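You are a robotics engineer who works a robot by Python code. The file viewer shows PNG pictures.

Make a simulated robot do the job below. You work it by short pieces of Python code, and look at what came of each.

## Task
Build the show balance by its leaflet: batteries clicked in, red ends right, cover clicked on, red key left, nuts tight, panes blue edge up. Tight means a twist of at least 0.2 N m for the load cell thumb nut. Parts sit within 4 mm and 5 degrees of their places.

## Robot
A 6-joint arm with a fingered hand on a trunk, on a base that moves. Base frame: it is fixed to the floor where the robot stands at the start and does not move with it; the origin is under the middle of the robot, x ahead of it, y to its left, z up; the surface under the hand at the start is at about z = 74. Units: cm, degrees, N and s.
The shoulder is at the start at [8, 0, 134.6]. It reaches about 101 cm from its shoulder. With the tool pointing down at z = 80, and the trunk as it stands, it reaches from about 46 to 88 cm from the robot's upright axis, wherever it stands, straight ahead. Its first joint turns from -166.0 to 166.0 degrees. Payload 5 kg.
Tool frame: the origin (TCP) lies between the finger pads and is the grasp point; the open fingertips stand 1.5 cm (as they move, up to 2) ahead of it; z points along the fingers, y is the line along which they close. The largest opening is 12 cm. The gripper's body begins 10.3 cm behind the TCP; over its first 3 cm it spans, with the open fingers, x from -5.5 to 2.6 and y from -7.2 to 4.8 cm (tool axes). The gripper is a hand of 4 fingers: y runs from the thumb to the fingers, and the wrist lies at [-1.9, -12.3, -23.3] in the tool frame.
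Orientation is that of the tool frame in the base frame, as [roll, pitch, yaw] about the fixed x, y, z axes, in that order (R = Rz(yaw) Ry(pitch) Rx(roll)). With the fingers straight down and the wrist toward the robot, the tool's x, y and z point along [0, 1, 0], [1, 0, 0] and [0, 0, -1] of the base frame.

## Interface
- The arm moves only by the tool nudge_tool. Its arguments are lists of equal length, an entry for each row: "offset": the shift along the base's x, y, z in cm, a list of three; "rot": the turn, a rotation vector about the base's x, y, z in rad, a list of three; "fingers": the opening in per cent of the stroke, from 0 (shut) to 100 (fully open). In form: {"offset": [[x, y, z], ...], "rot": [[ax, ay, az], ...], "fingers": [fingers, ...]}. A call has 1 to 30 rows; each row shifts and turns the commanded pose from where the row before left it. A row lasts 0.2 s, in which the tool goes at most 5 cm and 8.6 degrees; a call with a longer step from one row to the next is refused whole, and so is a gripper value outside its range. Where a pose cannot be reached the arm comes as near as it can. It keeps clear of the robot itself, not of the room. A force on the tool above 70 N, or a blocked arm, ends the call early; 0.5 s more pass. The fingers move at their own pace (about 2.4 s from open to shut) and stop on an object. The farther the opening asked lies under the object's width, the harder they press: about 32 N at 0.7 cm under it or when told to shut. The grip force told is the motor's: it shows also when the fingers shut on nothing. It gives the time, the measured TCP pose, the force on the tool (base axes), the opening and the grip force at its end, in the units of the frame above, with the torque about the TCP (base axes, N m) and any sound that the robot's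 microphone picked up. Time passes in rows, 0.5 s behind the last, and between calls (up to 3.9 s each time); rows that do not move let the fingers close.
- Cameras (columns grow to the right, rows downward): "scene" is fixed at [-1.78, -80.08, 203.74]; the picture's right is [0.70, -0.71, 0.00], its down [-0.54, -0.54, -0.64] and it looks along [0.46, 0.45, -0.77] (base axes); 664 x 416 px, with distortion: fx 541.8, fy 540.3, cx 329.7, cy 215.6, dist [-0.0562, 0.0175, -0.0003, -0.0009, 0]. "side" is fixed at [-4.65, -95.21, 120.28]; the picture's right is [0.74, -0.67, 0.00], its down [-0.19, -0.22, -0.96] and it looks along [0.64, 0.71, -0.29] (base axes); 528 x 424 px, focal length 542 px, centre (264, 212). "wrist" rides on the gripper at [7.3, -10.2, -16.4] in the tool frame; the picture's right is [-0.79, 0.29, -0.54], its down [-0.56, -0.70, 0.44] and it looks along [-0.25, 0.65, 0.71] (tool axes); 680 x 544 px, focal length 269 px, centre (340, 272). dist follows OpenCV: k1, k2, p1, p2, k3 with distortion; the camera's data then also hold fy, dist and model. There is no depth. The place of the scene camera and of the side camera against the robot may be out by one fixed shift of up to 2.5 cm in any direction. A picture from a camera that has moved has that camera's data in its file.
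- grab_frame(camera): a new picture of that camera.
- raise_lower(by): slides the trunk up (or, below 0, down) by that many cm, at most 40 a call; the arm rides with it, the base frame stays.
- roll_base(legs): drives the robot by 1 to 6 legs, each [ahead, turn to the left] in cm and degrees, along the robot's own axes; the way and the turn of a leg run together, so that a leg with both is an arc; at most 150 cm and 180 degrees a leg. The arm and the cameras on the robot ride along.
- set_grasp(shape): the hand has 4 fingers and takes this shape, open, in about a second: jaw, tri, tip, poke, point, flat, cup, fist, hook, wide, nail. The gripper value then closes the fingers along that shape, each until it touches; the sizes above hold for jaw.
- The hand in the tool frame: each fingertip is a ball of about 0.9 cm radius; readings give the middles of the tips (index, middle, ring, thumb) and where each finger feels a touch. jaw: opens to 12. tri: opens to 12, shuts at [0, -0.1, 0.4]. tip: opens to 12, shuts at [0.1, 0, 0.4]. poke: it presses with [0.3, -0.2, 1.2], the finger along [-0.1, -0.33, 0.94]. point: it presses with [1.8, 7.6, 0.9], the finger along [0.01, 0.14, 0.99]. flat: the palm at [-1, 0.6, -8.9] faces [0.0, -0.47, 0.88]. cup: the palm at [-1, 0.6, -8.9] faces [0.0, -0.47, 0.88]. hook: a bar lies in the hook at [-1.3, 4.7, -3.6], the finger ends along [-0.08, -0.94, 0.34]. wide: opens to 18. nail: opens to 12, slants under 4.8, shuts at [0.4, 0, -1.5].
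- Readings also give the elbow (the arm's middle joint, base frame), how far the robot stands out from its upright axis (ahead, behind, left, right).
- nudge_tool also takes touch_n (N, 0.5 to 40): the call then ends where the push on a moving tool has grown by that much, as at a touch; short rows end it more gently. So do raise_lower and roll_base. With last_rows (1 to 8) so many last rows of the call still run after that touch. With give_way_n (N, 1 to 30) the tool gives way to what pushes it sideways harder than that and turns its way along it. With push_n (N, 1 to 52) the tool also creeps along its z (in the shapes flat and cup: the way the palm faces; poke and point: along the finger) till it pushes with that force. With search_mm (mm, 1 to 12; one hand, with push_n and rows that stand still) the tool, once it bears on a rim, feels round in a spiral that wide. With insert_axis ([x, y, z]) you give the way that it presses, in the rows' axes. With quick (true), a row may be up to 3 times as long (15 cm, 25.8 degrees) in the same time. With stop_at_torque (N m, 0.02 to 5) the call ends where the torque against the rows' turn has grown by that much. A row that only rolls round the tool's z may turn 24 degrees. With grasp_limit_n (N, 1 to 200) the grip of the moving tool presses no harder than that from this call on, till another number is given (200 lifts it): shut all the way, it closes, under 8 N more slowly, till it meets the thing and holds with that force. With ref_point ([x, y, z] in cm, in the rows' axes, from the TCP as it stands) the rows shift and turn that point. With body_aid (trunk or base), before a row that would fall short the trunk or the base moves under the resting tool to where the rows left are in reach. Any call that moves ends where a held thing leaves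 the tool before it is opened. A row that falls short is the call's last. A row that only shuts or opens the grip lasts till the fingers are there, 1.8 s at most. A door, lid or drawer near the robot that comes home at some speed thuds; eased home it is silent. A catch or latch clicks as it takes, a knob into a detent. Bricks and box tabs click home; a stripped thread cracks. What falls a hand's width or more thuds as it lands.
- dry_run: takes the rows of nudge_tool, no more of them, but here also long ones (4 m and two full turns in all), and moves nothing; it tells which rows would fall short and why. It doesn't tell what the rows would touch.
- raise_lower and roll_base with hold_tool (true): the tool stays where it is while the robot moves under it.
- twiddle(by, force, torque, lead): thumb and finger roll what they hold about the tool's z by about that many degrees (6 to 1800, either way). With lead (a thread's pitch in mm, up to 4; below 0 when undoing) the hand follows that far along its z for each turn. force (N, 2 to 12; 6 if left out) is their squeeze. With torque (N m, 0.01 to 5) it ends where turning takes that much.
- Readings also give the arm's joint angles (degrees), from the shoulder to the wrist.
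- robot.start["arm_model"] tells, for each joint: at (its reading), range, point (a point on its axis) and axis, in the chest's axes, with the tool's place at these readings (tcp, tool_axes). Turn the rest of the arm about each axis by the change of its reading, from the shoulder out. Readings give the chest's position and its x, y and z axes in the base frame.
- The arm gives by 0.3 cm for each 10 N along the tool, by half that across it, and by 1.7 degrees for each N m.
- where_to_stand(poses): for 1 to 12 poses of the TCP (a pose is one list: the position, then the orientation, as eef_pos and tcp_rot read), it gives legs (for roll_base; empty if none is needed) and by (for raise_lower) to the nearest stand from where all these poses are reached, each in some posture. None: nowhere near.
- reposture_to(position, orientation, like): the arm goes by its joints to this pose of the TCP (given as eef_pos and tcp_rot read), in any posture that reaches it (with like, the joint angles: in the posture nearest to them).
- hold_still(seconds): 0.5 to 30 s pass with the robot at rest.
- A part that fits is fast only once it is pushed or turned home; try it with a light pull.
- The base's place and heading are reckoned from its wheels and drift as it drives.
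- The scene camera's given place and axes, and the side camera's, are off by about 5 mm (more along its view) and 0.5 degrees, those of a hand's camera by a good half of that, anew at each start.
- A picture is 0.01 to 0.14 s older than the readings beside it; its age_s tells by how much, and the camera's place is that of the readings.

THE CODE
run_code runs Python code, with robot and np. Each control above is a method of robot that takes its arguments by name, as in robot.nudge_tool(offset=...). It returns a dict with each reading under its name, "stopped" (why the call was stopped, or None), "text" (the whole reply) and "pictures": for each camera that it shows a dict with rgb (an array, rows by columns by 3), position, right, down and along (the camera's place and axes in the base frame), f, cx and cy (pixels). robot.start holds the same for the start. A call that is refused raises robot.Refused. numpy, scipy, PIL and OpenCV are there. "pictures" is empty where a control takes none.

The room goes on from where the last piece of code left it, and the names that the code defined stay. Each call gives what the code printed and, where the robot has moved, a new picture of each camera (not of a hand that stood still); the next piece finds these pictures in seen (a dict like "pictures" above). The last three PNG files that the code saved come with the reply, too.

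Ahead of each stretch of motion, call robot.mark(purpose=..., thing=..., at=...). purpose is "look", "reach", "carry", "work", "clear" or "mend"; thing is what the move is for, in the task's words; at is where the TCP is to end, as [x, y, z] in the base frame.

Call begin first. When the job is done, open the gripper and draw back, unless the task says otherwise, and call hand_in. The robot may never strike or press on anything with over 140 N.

Request:
begin()

```text
The code runs in /workdir/runs/start0.
time_s: 0.0
eef_pos: [54.64, 23.96, 99.95]
tcp_rot: [-179.9, 0.0, 90.0]
force: [0.2, -0.2, 0.1]
moment: [0.02, 0.05, 0.02]
grip_width: 11.96
grasp_force: 0.1
shape: jaw
fingertips: [[0.81, 6.79, 0.41], [-1.38, 6.8, 0.45], [-3.51, 6.92, -0.05], [0.01, -6.89, 0.22]]
joint angles: [-32.6, 20.4, 0.0, 124.1, -20.3, -110.9, 19.6]
elbow: [23.08, 9.7, 97.91]
trunk travel left (down, up): [-62.5, 21.5]
robot x, y, heading: [-0.17, 0.06, 0.0]
stands out: [63.7, 29.6, 33.8, 33.8]
chest position: [0.08, -0.06, 134.62]
chest axes: [[1.0, 0.0, -0.0001], [0.0, 1.0, -0.0001], [0.0001, 0.0001, 1.0]]
at 0 s; pictures: scene, wrist, side
```

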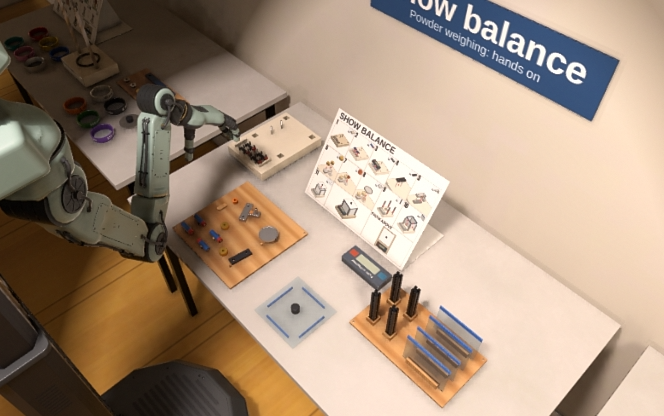

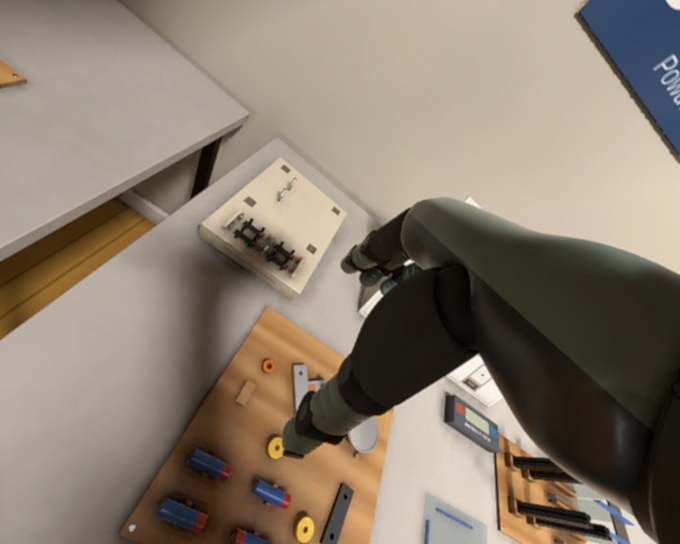

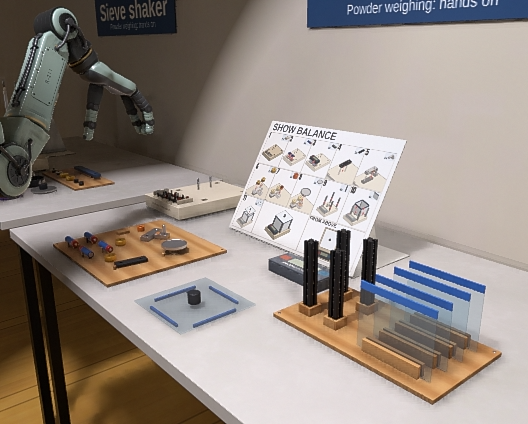

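```python
import numpy as np, cv2
from PIL import Image
print(robot.start.keys())
for k,v in robot.start['pictures'].items():
    print(k,{a:(b if a!='rgb' else b.shape) for a,b in v.items()})
print(robot.start['arm_model'])
print(robot.start['text'])
def crop(img,x0,y0,x1,y1,s,name):
    im=Image.fromarray(img[y0:y1,x0:x1]).resize((int((x1-x0)*s),int((y1-y0)*s)),Image.BICUBIC); im.save(name)
P=robot.start['pictures']
crop(P['scene']['rgb'],290,95,460,275,6,'a.png')
crop(P['side']['rgb'],220,110,420,270,6,'b.png')
crop(P['scene']['rgb'],160,100,340,300,5,'c.png')
```

```text
dict_keys(['stopped', 'text', 'time_s', 'eef_pos', 'tcp_rot', 'force', 'moment', 'grip_width', 'grasp_force', 'shape', 'fingertips', 'joint angles', 'elbow', 'trunk travel left (down, up)', 'robot x, y, heading', 'stands out', 'chest position', 'chest axes', 'pictures', 'arm_model'])
scene {'position': array([ -1.78, -80.08, 203.74]), 'right': array([ 0.705 , -0.7092,  0.    ]), 'down': array([-0.543 , -0.5398, -0.6433]), 'along': array([ 0.4562,  0.4535, -0.7656]), 'f': 541.8, 'cx': 329.7, 'cy': 215.6, 'fy': 540.3, 'dist': array([-0.0562,  0.0175, -0.0003, -0.0009,  0.    ]), 'model': 'radial', 'age_s': 0.085, 'rgb': (416, 664, 3)}
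wrist {'position': array([ 44.45,  31.3 , 116.2 ]), 'right': array([ 0.2899, -0.7898,  0.5406]), 'down': array([-0.7001, -0.5601, -0.443 ]), 'along': array([ 0.6526, -0.25  , -0.7153]), 'f': 269.1, 'cx': 340.0, 'cy': 272.0, 'age_s': 0.051, 'rgb': (544, 680, 3)}
side {'position': array([ -4.65, -95.21, 120.28]), 'right': array([ 0.7441, -0.668 ,  0.    ]), 'down': array([-0.1937, -0.2157, -0.9571]), 'along': array([ 0.6394,  0.7122, -0.2899]), 'f': 542.3, 'cx': 264.0, 'cy': 212.0, 'age_s': 0.074, 'rgb': (424, 528, 3)}
{'at': [-32.64, 20.37, 0.0, 124.14, -20.31, -110.86, 19.58], 'range': [[-164.0, 164.0], [-66.0, 124.0], [0.0, 0.0], [2.0, 147.0], [-164.0, 164.0], [-115.0, 115.0], [-172.0, 172.0]], 'point': [[7.99, -0.01, 10.51], [7.99, -0.01, 0.01], [11.57, 2.28, -11.44], [22.98, 9.59, -36.81], [30.95, 14.7, -30.2], [42.25, 21.93, -11.38], [46.46, 21.94, -16.97]], 'axis': [[0.0001, 0.0001, -1.0], [0.5394, -0.8421, 0.0], [0.0, 0.0, 0.0], [0.5394, -0.8421, 0.0], [0.4888, 0.3131, 0.8143], [0.2679, -0.9422, 0.2014], [0.6018, 0.0003, -0.7987]], 'slides': [False, False, False, False, False, False, False], 'tcp': [54.54, 23.89, -34.68], 'tool_axes': [[-0.0002, 1.0, 0.0003], [1.0, 0.0002, 0.0], [0.0, 0.0003, -1.0]]}
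time_s: 0.0
eef_pos: [54.64, 23.96, 99.95]
tcp_rot: [-179.9, 0.0, 90.0]
force: [0.2, -0.2, 0.1]
moment: [0.02, 0.05, 0.02]
grip_width: 11.96
grasp_force: 0.1
shape: jaw
fingertips: [[0.81, 6.79, 0.41], [-1.38, 6.8, 0.45], [-3.51, 6.92, -0.05], [0.01, -6.89, 0.22]]
joint angles: [-32.6, 20.4, 0.0, 124.1, -20.3, -110.9, 19.6]
elbow: [23.08, 9.7, 97.91]
trunk travel left (down, up): [-62.5, 21.5]
robot x, y, heading: [-0.17, 0.06, 0.0]
stands out: [63.7, 29.6, 33.8, 33.8]
chest position: [0.08, -0.06, 134.62]
chest axes: [[1.0, 0.0, -0.0001], [0.0, 1.0, -0.0001], [0.0001, 0.0001, 1.0]]
at 0 s; pictures: a.png, b.png, c.png
```

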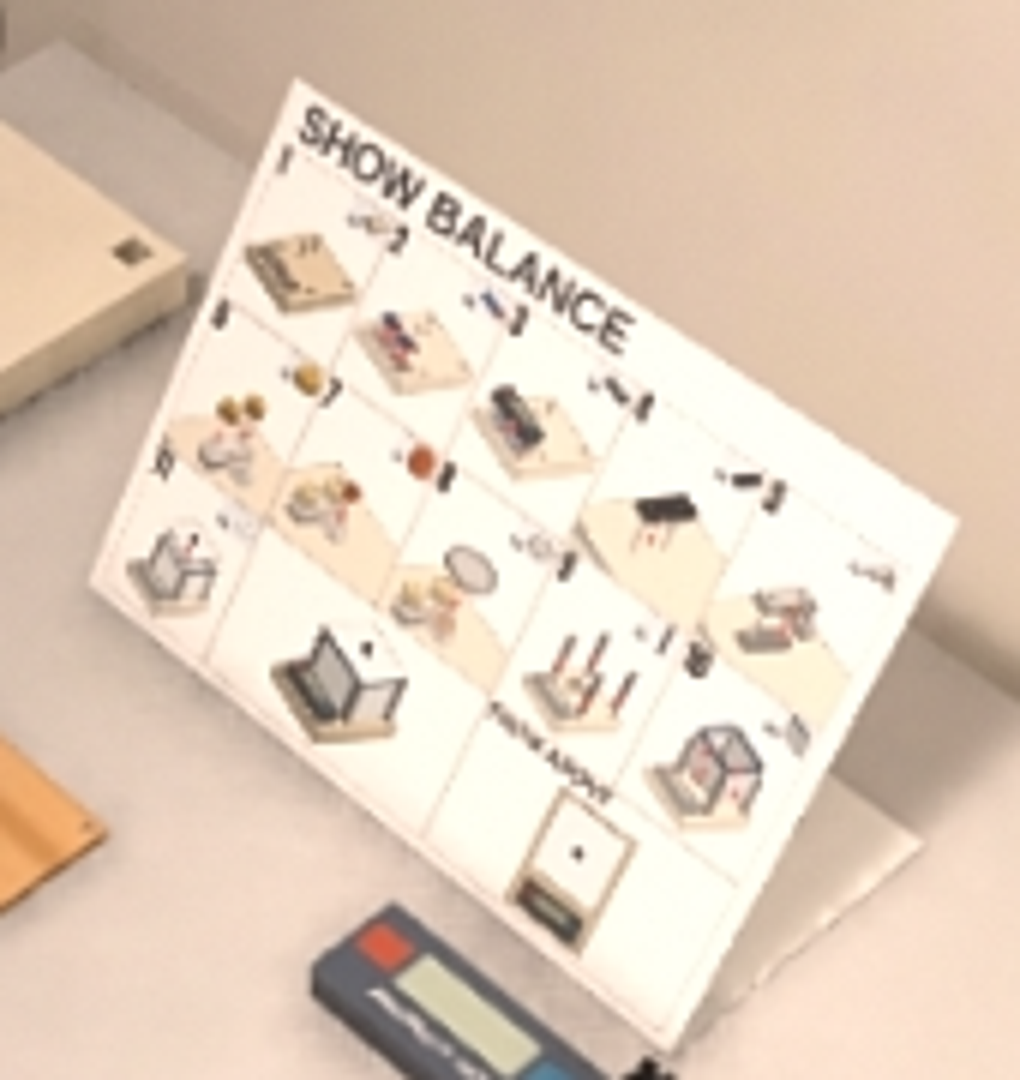

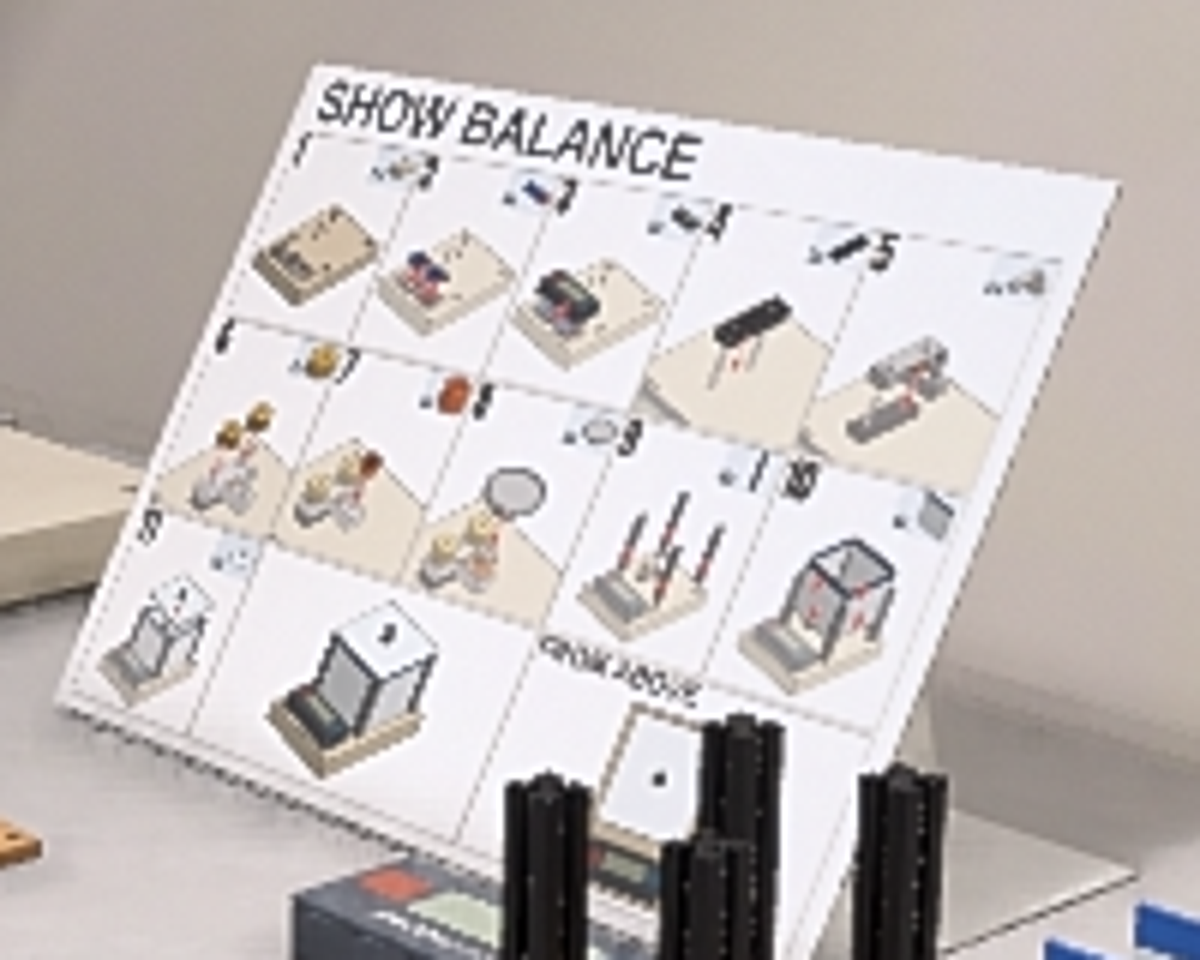

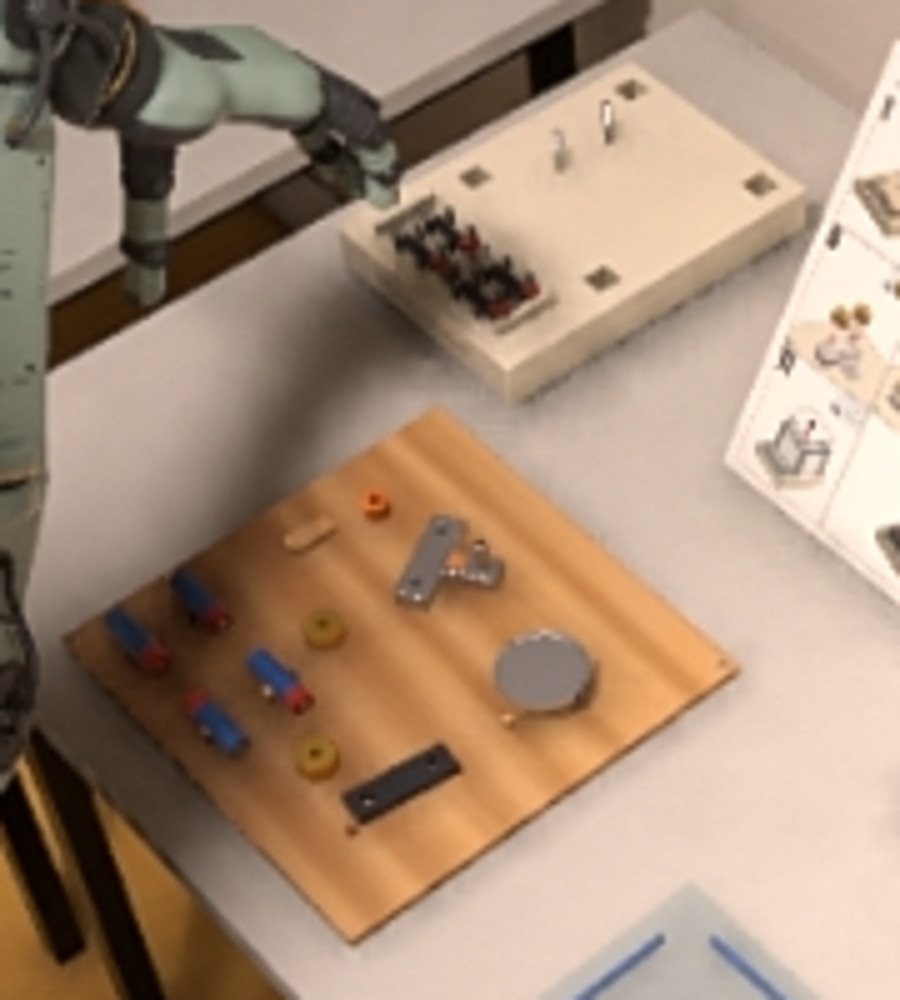

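```python
import time
from scipy.spatial.transform import Rotation as Rot
def grab(cam,n=1):
    ims=[]
    for i in range(n):
        r=robot.grab_frame(camera=cam)
        p=r['pictures'][cam]; ims.append(p['rgb'].astype(np.float32))
    p=dict(p); p['rgb']=np.clip(np.mean(ims,0)+0.5,0,255).astype(np.uint8); p['f32']=np.mean(ims,0)
    return p
def proj(c,X):
    X=np.atleast_2d(np.array(X,float))-c['position']
    x=X@c['right']; y=X@c['down']; z=X@c['along']
    x=x/z;y=y/z
    if 'dist' in c and c['dist'] is not None:
        k1,k2,p1,p2,k3=c['dist']; r2=x*x+y*y; d=1+k1*r2+k2*r2*r2+k3*r2**3
        x,y=x*d+2*p1*x*y+p2*(r2+2*x*x), y*d+p1*(r2+2*y*y)+2*p2*x*y
    return np.stack([c['f']*x+c['cx'],c.get('fy',c['f'])*y+c['cy']],1)
def ray(c,u,v):
    x=(u-c['cx'])/c['f']; y=(v-c['cy'])/c.get('fy',c['f'])
    if 'dist' in c and c['dist'] is not None:
        k1,k2,p1,p2,k3=c['dist']; x0,y0=x,y
        for i in range(10):
            r2=x*x+y*y; d=1+k1*r2+k2*r2*r2+k3*r2**3
            x,y=(x0-2*p1*x*y-p2*(r2+2*x*x))/d,(y0-p1*(r2+2*y*y)-2*p2*x*y)/d
    d=x*c['right']+y*c['down']+c['along']; return d/np.linalg.norm(d)
def onz(c,u,v,z):
    d=ray(c,u,v); return c['position']+d*(z-c['position'][2])/d[2]
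def tri(obs):
    A=np.zeros((3,3));b=np.zeros(3)
    for c,u,v in obs:
        d=ray(c,u,v);M=np.eye(3)-np.outer(d,d);A+=M;b+=M@c['position']
    X=np.linalg.solve(A,b)
    return X,[np.round(proj(c,X)[0]-[u,v],1) for c,u,v in obs]
def zoom(c,x0,y0,x1,y1,s,name,pts=None,step=None,gamma=1.0):
    img=c['rgb'] if isinstance(c,dict) else c
    M=np.array([[s,0,-x0*s+ (s-1)/2],[0,s,-y0*s+(s-1)/2]],float)
    im=cv2.warpAffine(img,M,(int((x1-x0)*s),int((y1-y0)*s)),flags=cv2.INTER_CUBIC)
    if gamma!=1: im=(255*(im/255.)**gamma).astype(np.uint8)
    im=np.ascontiguousarray(im)
    step=step or (10 if (x1-x0)<=160 else 20 if (x1-x0)<=320 else 50)
    f=lambda u,v:(int(round((u-x0)*s+(s-1)/2)),int(round((v-y0)*s+(s-1)/2)))
    for u in range((x0//step+1)*step,x1,step):
        a=f(u,y0)[0]; cv2.line(im,(a,0),(a,8),(0,255,0),1); cv2.putText(im,str(u),(a-12,20),0,0.4,(0,255,0),1)
    for v in range((y0//step+1)*step,y1,step):
        a=f(x0,v)[1]; cv2.line(im,(0,a),(8,a),(0,255,0),1); cv2.putText(im,str(v),(10,a+4),0,0.4,(0,255,0),1)
    if pts is not None:
        for u,v in pts: cv2.drawMarker(im,f(u,v),(0,255,255),cv2.MARKER_CROSS,9,1)
    Image.fromarray(im).save(name)
t=time.time()
S0=grab('scene',8);D0=grab('side',8);W0=grab('wrist',8)
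print(time.time()-t, robot.grab_frame(camera='side')['text'])
zoom(W0,180,130,380,330,5,'a.png')
zoom(W0,110,300,410,544,4,'b.png')
zoom(D0,40,170,260,300,5,'c.png')
import os; print(os.listdir('.'))
```

```text
13.28536057472229 taken
['now.json', '.link', '.new', 'a.png', '.mark', 'c.png', '.shown', 'printed.txt', 'pics', 'b.png']
at 0 s; pictures: a.png, b.png, c.png
```

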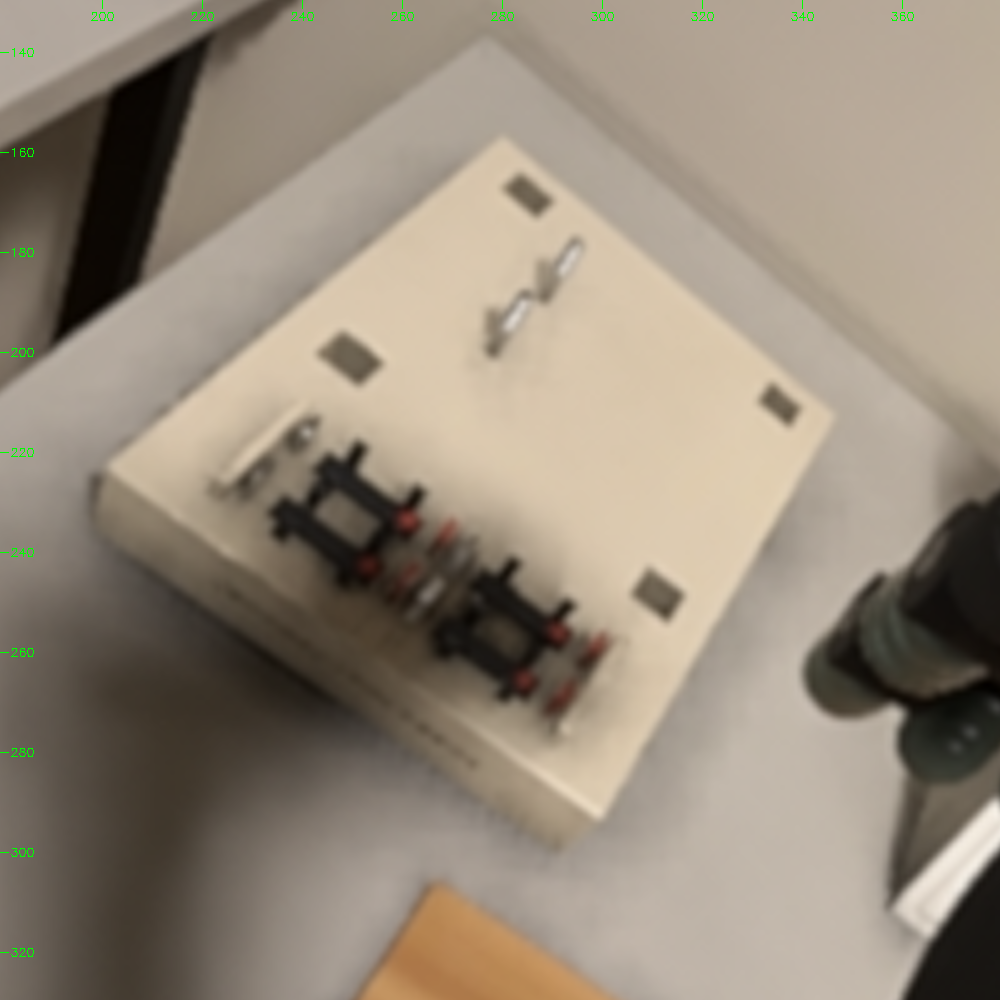

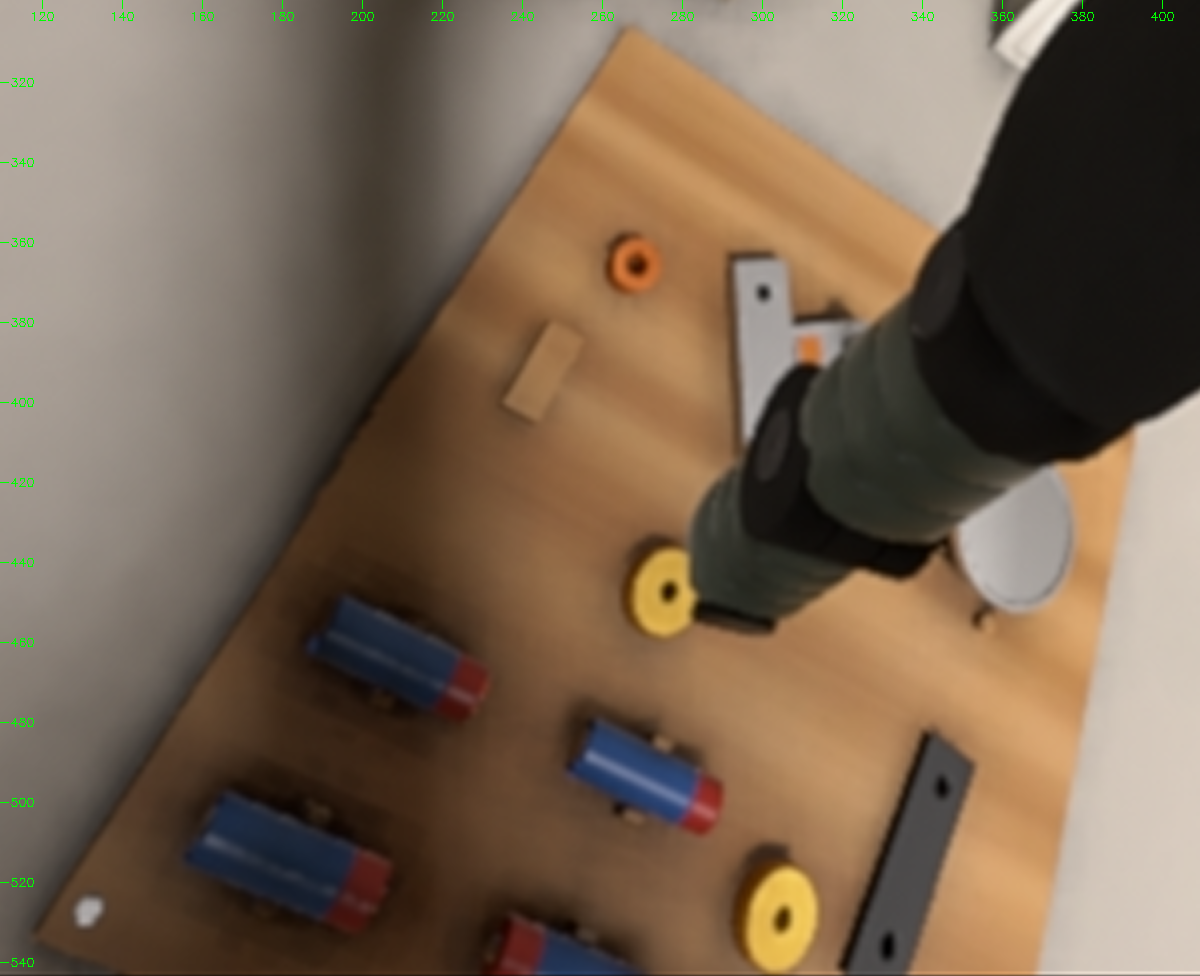

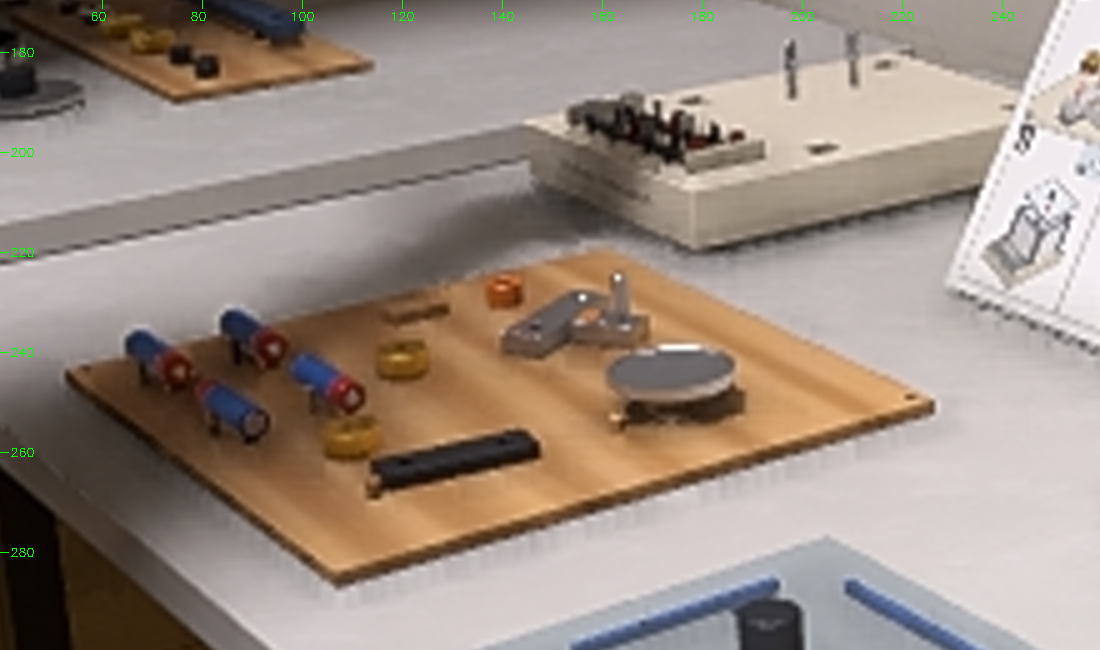

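```python
def rect(c,quad,w,h,name=None):
    H=cv2.getPerspectiveTransform(np.float32(quad),np.float32([[0,0],[w,0],[w,h],[0,h]]))
    im=cv2.warpPerspective(c['rgb'],H,(w,h),flags=cv2.INTER_LANCZOS4)
    if name: Image.fromarray(im).save(name)
    return im
rect(D0,[[271.8,120.3],[406.5,140],[366,283],[228.3,227.5]],1500,1100,'a.png')
rect(S0,[[339,107.5],[449.5,181.7],[401.5,270.5],[304.5,191.5]],1500,1100,'b.png')
zoom(D0,120,215,520,415,3.5,'c.png')
```

```text
at 0 s; pictures: a.png, b.png, c.png
```

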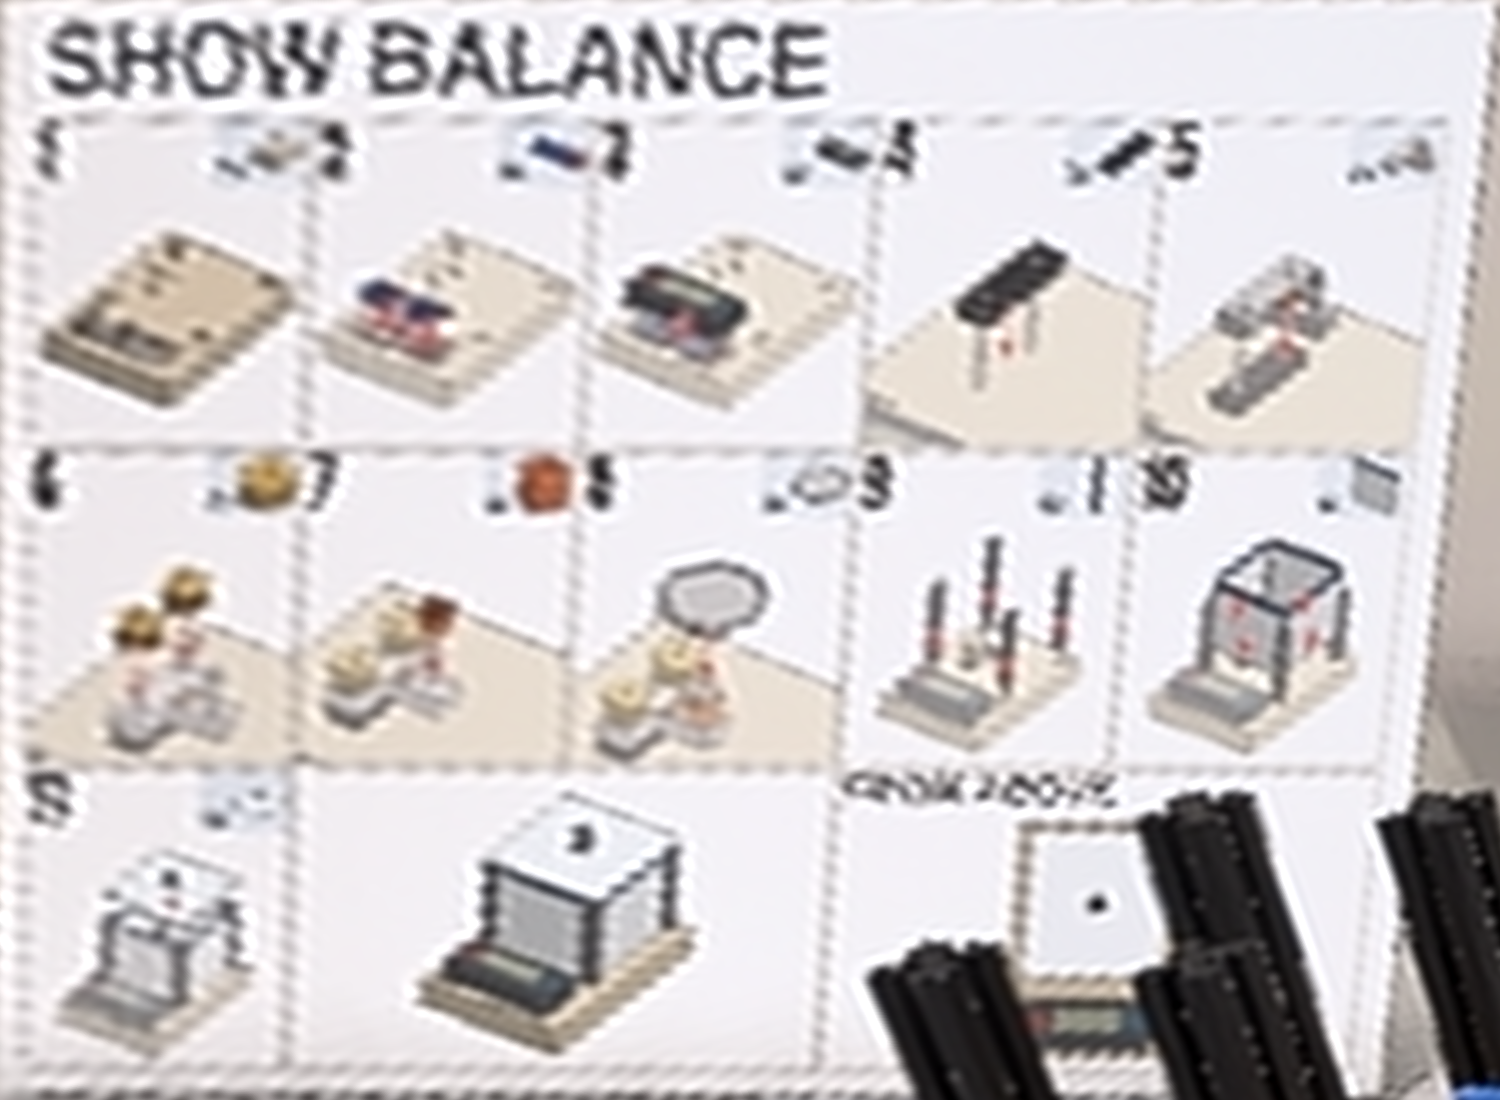

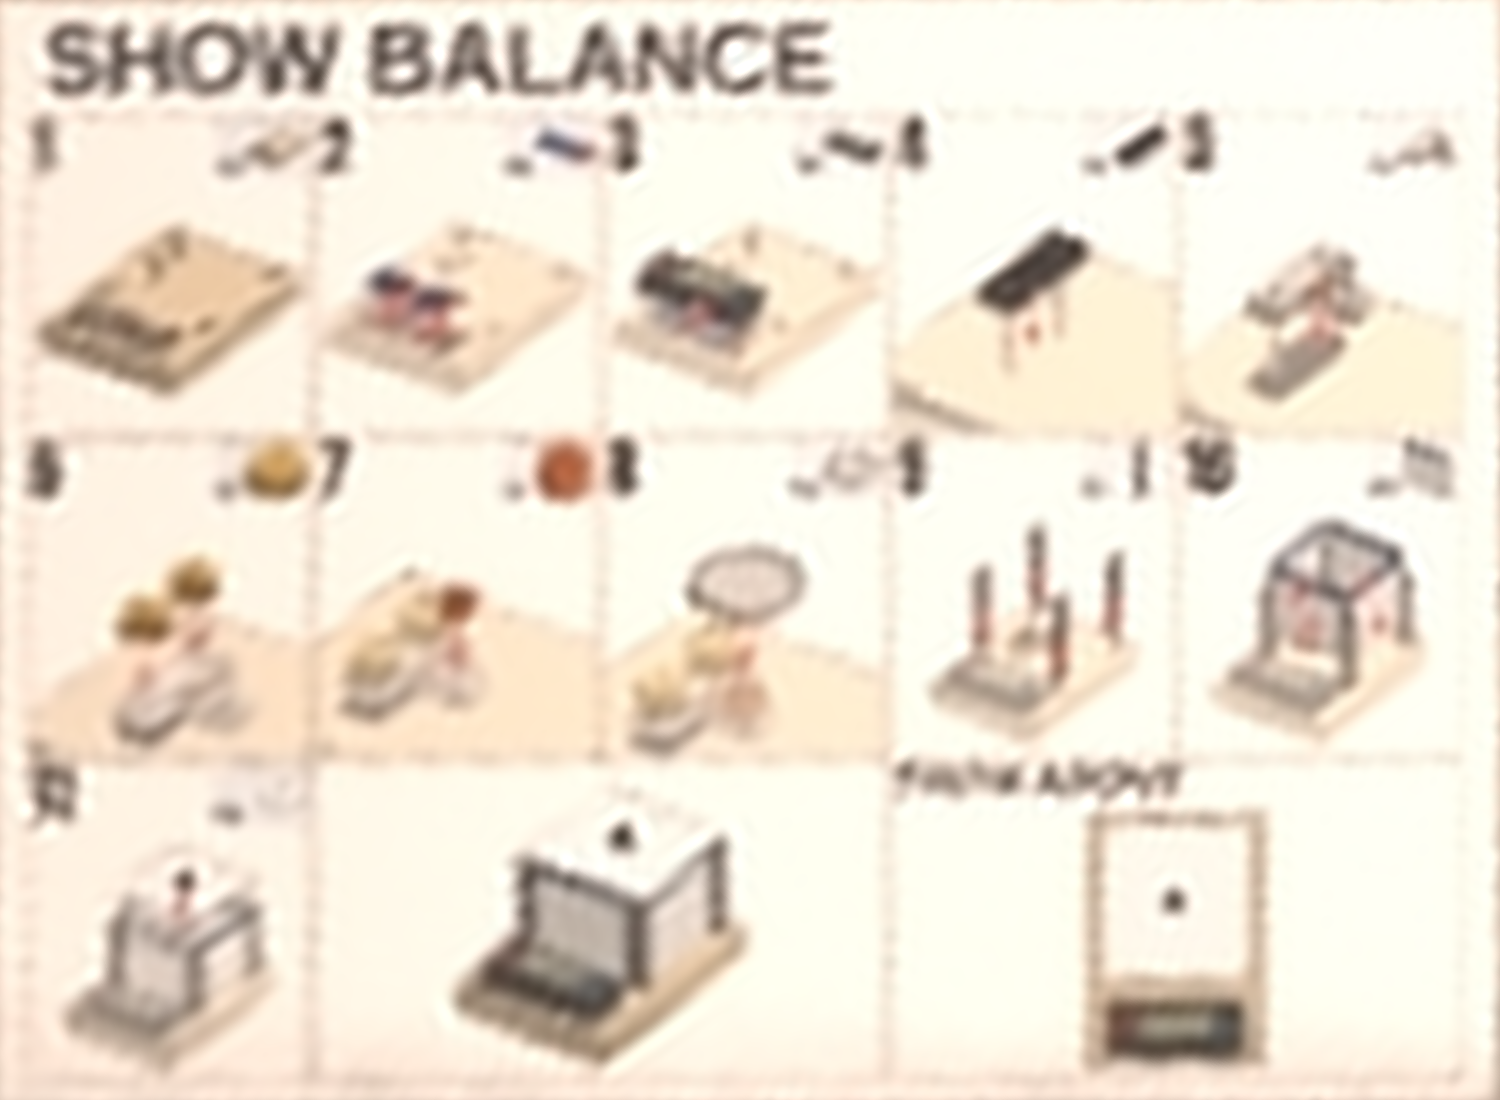

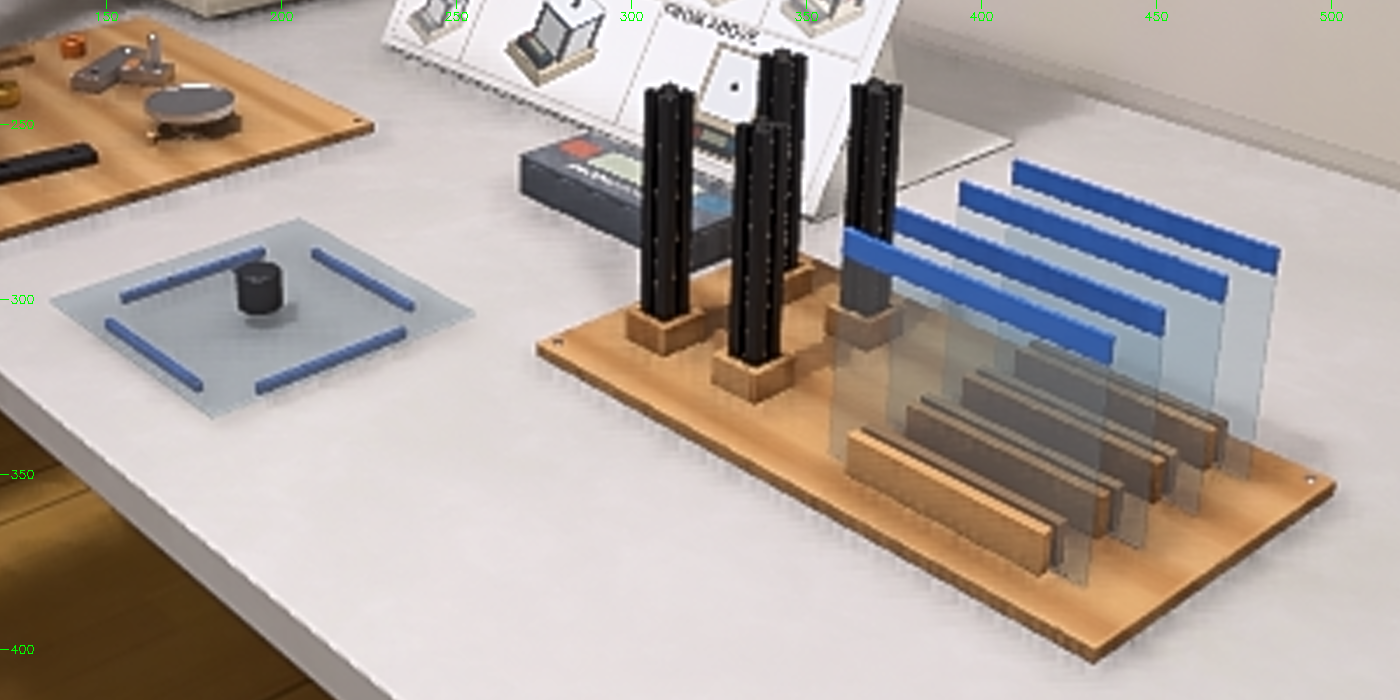

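```python
zoom(S0,240,230,500,416,5,'a.png')
zoom(W0,410,370,660,544,5,'b.png')
zoom(S0,215,100,335,190,10,'c.png')
```

```text
at 0 s; pictures: a.png, b.png, c.png
```

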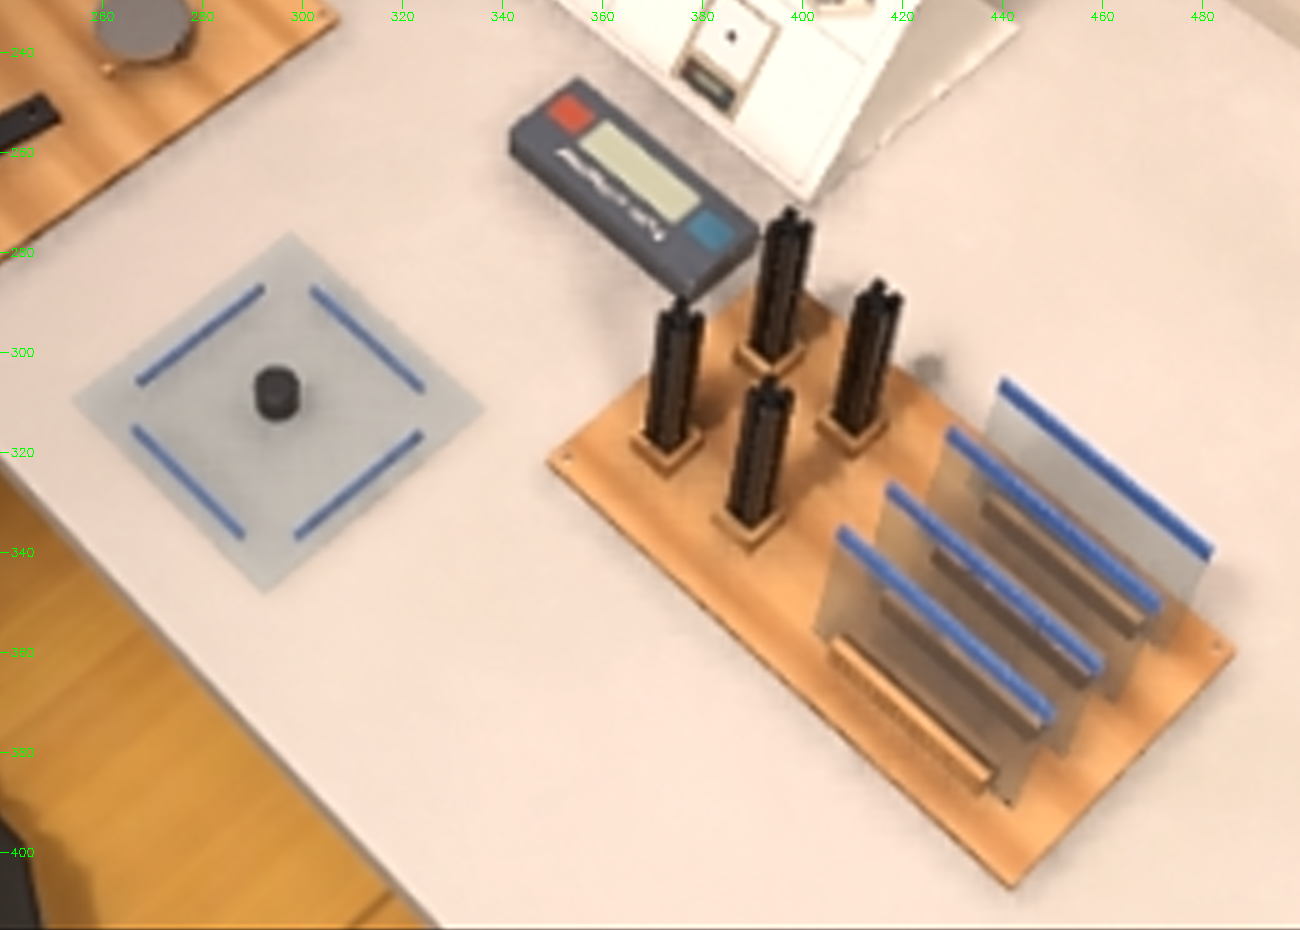

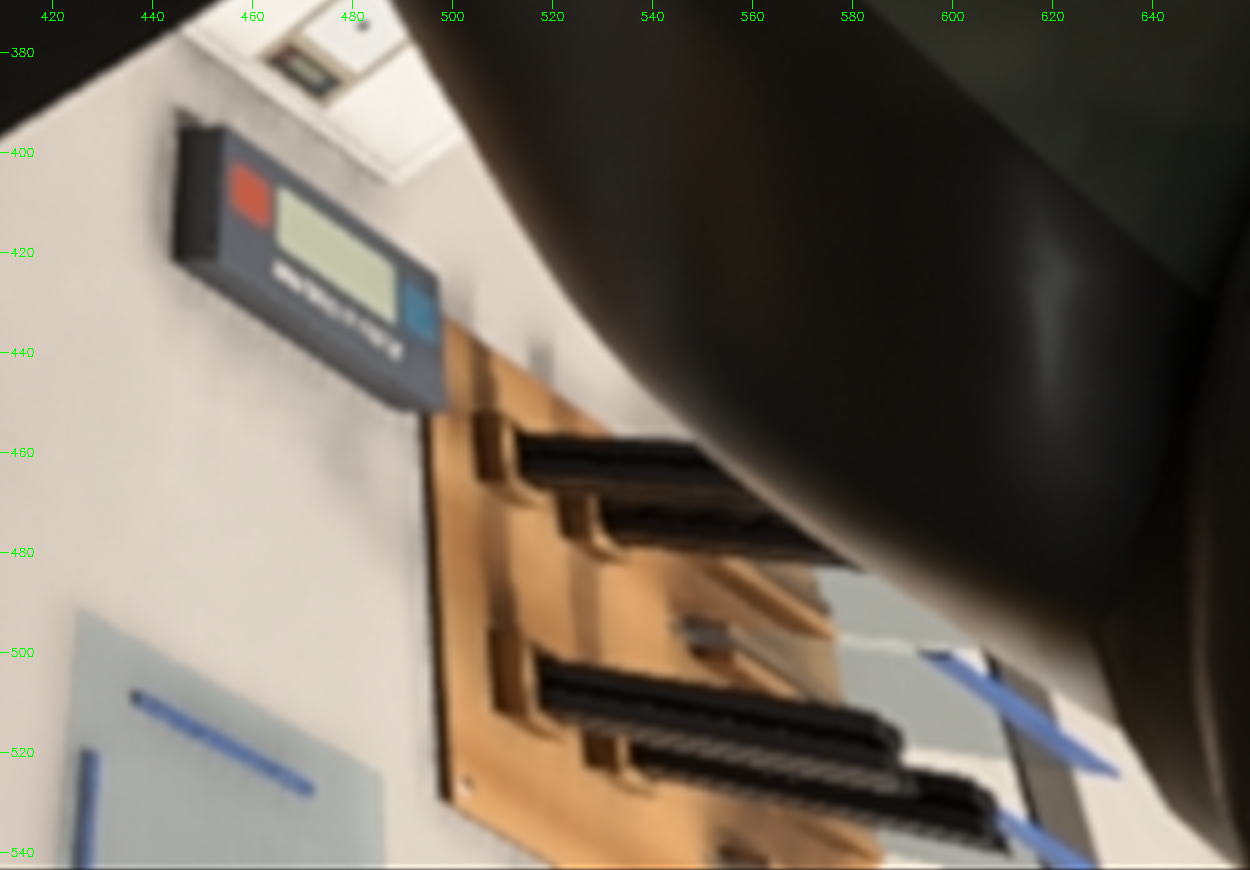

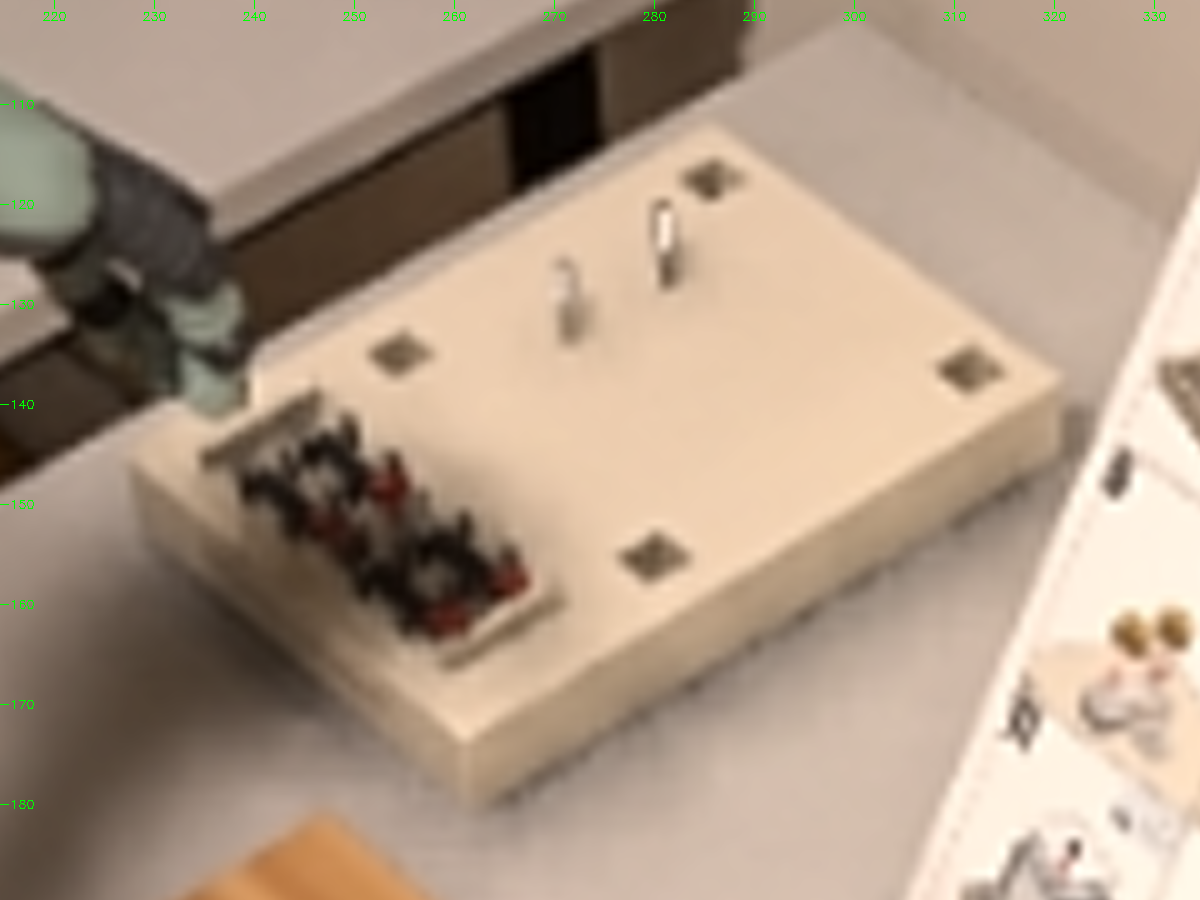

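```python
def zp(x0,y0,s): return lambda X,Y:(x0+(X-(s-1)/2)/s,y0+(Y-(s-1)/2)/s)
w=zp(180,130,5); s_=zp(215,100,10); d=zp(40,170,5); w2=zp(110,300,4); s2=zp(240,230,5); d2=zp(120,215,3.5); w3=zp(410,370,5)
s3=lambda X,Y:(160+(X-2)/5,100+(Y-2)/5)
C={'bFL':dict(W=w(503,136),S=s_(708,122)),
'bFR':dict(W=w(835,413),S=s_(1064,376)),
'bNR':dict(W=w(601,818),S=s_(466,738),D=d(692,191)),
'bNL':dict(W=w(105,470),S=s_(130,461),D=d(524,124)),
'kFL':dict(W=w(527,195),S=s_(711,178),D=d(886,64)),
'kFR':dict(W=w(779,404),S=s_(970,369)),
'kNR':dict(W=w(658,594),S=s_(654,556),D=d(821,148)),
'kNL':dict(W=w(350,358),S=s_(399,353),D=d(693,100)),
'studN':dict(W=w(526,293),S=s_(566,262),D=d(791,42)),
'studF':dict(W=w(577,241),S=s_(662,204),D=d(853,33)),
'tFL':dict(W=w2(627,26),S=s3(437,406),D=d(604,249)),
'tNL':dict(W=w2(36,932),S=s3(63,637),D=d(66,368)),
'tNR':dict(S=s3(354,940),D=d(339,575)),
'tFR':dict(S=s3(740,668),D=d(935,402)),
'orange':dict(W=w2(637,264),S=s3(375,499),D=d(505,282)),
'nut1':dict(W=w2(669,592),S=s3(324,624),D=d(403,349)),
'nut2':dict(W=w2(783,918),S=s3(317,753),D=d(353,428)),
'spF':dict(W=w2(942,787),S=s3(433,762),D=d(506,438)),
'spN':dict(W=w2(887,945),S=s3(367,799),D=d(403,464)),
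'lcF':dict(W=w2(763,292),S=s3(443,527),D=d(582,297)),
'lidFL':dict(W=w3(77,608),S=s2(291,231),D=d2(299,218)),
'lidFR':dict(W=w3(383,774),S=s2(487,408),D=d2(476,313)),
'lidNR':dict(S=s2(265,595),D=d2(213,418)),
'lidNL':dict(S=s2(71,399),D=d2(49,299)),
'rNL':dict(S=s2(546,461),D=d2(537,345),W=w3(451,800)),
'rNR':dict(S=s2(1012,885),D=d2(1094,653)),
'rFR':dict(S=s2(1236,651),D=d2(1336,483)),
'red':dict(S=s2(570,113),D=d2(580,148),W=w3(250,196)),
'blue':dict(S=s2(711,231),W=w3(420,310)),
'p1L':dict(S=s2(841,527),D=d2(845,228)),
'p1R':dict(S=s2(1054,712),D=d2(1114,338)),
'p4L':dict(S=s2(1003,379),D=d2(1014,160)),
'p4R':dict(S=s2(1214,548),D=d2(1280,249)),
'postNL':dict(S=s2(680,312),D=d2(669,90)),
'postNR':dict(S=s2(769,390),D=d2(762,124)),
'postFL':dict(S=s2(790,221),D=d2(783,54)),
'postFR':dict(S=s2(879,294),D=d2(877,85)),
}
from scipy.optimize import least_squares
def adj(c,p):
    c=dict(c); R=Rot.from_rotvec(p[3:6]).as_matrix()
    c['position']=c['position']+p[:3]
    for k in('right','down','along'): c[k]=R@c[k]
    return c
for c in (S0,D0,W0): c['cx']-=0.5; c['cy']-=0.5
names=list(C)
cams0=dict(S=S0,D=D0,W=W0)
X0=np.array([tri([(cams0[k],*v) for k,v in C[n].items()])[0] for n in names])
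def getc(p):
    return dict(S=adj(S0,p[0:6]+np.r_[p[18:21],0,0,0]),D=adj(D0,p[6:12]+np.r_[p[18:21],0,0,0]),W=adj(W0,p[12:18]))
def res(p):
    cs=getc(p); X=p[21:].reshape(-1,3); r=[]
    for n,x in zip(names,X):
        for k,v in C[n].items(): r+=list((proj(cs[k],x)[0]-v)/0.4)
    r+=list(p[0:3]/0.4)+list(p[3:6]/0.006)+list(p[6:9]/0.4)+list(p[9:12]/0.006)+list(p[12:15]/0.2)+list(p[15:18]/0.004)+list(p[18:21]/1.2)
    return np.array(r)
o=least_squares(res,np.r_[np.zeros(21),X0.ravel()],loss='soft_l1')
print(o.x[:21].round(3)); cs=getc(o.x)
PT={n:x for n,x in zip(names,o.x[21:].reshape(-1,3))}
for n in names: print(n,PT[n].round(2),[ (proj(cs[k],PT[n])[0]-v).round(1) for k,v in C[n].items()])
```

```text
[ 0.185  0.078 -0.095  0.006 -0.007  0.003 -0.298 -0.101 -0.007  0.002
  0.002  0.     0.018  0.005  0.025 -0.005  0.    -0.    -0.755 -0.194
 -1.343]
bFL [96.27 40.59 78.43] [array([-0. ,  0.1]), array([ 0. , -0.1])]
bFR [95.8  21.79 78.21] [array([-0.,  0.]), array([ 0., -0.])]
bNR [69.82 22.9  78.16] [array([-0.1,  0. ]), array([-0.,  0.]), array([ 0.1, -0.1])]
bNL [70.68 41.84 77.89] [array([0. , 0.1]), array([-0.4, -0.7]), array([0.3, 0.1])]
kFL [94.33 38.27 78.24] [array([ 0., -0.]), array([0., 0.]), array([-0.1,  0. ])]
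kFR [93.74 24.32 78.21] [array([ 0., -0.]), array([-0.,  0.])]
kNR [79.74 24.95 78.26] [array([-0.1,  0. ]), array([-0.1,  0.1]), array([ 0.1, -0.1])]
kNL [80.36 38.88 78.25] [array([-0.,  0.]), array([-0.,  0.]), array([ 0., -0.])]
studN [85.16 35.31 81.63] [array([0., 0.]), array([-0.2, -0.1]), array([0.1, 0.1])]
studF [89.57 35.14 81.59] [array([-0.1, -0. ]), array([0.2, 0.1]), array([-0.1, -0.1])]
tFL [66.21 26.25 74.89] [array([-0.,  0.]), array([0., 0.]), array([ 0. , -0.1])]
tNL [37.56 27.3  74.86] [array([0., 0.]), array([-0.1, -0.1]), array([0.1, 0.1])]
tNR [36.59 -2.42 74.57] [array([-0.1,  0. ]), array([ 0.1, -0. ])]
tFR [65.17 -3.71 74.83] [array([ 0.1, -0. ]), array([-0.1,  0. ])]
orange [57.63 21.61 76.08] [array([-0., -0.]), array([0.2, 0.1]), array([-0.2, -0.1])]
nut1 [48.96 15.73 76.16] [array([ 0., -0.]), array([0. , 0.1]), array([-0.1, -0. ])]
nut2 [42.64  8.23 76.09] [array([-0., -0.]), array([0.1, 0.3]), array([-0.1, -0.2])]
spF [47.24  3.3  75.77] [array([ 0.1, -0. ]), array([ 0.1, -0.2]), array([-0.2,  0.1])]
spN [42.89  3.99 75.61] [array([-0.2,  0.2]), array([ 0.1, -0.1]), array([ 0.5, -0.1])]
lcF [59.   16.64 76.19] [array([ 0.1, -0.2]), array([0. , 0.3]), array([-0.4,  0. ])]
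lidFL [ 52.43 -12.95  74.92] [array([ 0.2, -0.2]), array([-0.2,  0.1]), array([-0.1,  0.1])]
lidFR [ 52.03 -28.88  74.98] [array([ 0. , -0.1]), array([-0.2,  0.2]), array([ 0.1, -0.1])]
lidNR [ 36.29 -28.48  74.77] [array([ 0.1, -0. ]), array([-0.,  0.])]
lidNL [ 36.66 -12.62  74.92] [array([ 0.1, -0. ]), array([-0.1,  0. ])]
rNL [ 52.26 -33.21  74.73] [array([ 0.2, -0.5]), array([0. , 0.1]), array([-0.1,  0.2])]
rNR [ 51.2  -64.98  74.59] [array([-0.3, -0. ]), array([ 0.1, -0. ])]
rFR [ 68.81 -65.79  74.95] [array([0.1, 0. ]), array([-0.1,  0. ])]
red [ 68.59 -19.35  76.79] [array([-0. ,  0.1]), array([-0.1,  0.1]), array([ 0.2, -0.2])]
blue [ 68.31 -30.48  76.74] [array([ 0.1, -0.2]), array([-0.1,  0.1])]
p1L [ 54.76 -49.77  85.76] [array([-0.1,  0. ]), array([ 0., -0.])]
p1R [ 54.42 -62.74  85.65] [array([-0., -0.]), array([ 0., -0.])]
p4L [ 66.73 -50.19  85.75] [array([-0.3, -0. ]), array([ 0.2, -0. ])]
p4R [ 66.46 -63.18  85.73] [array([0., 0.]), array([-0.,  0.])]
postNL [ 57.21 -37.09  88.02] [array([ 0.1, -0. ]), array([-0.1,  0. ])]
postNR [ 56.91 -43.16  88.07] [array([ 0.1, -0. ]), array([-0.1,  0. ])]
postFL [ 65.18 -37.44  88.1 ] [array([ 0.1, -0. ]), array([-0.,  0.])]
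postFR [ 64.97 -43.45  88.08] [array([0.1, 0. ]), array([-0.1,  0. ])]
at 0 s; pictures: none, as the robot has not moved
```

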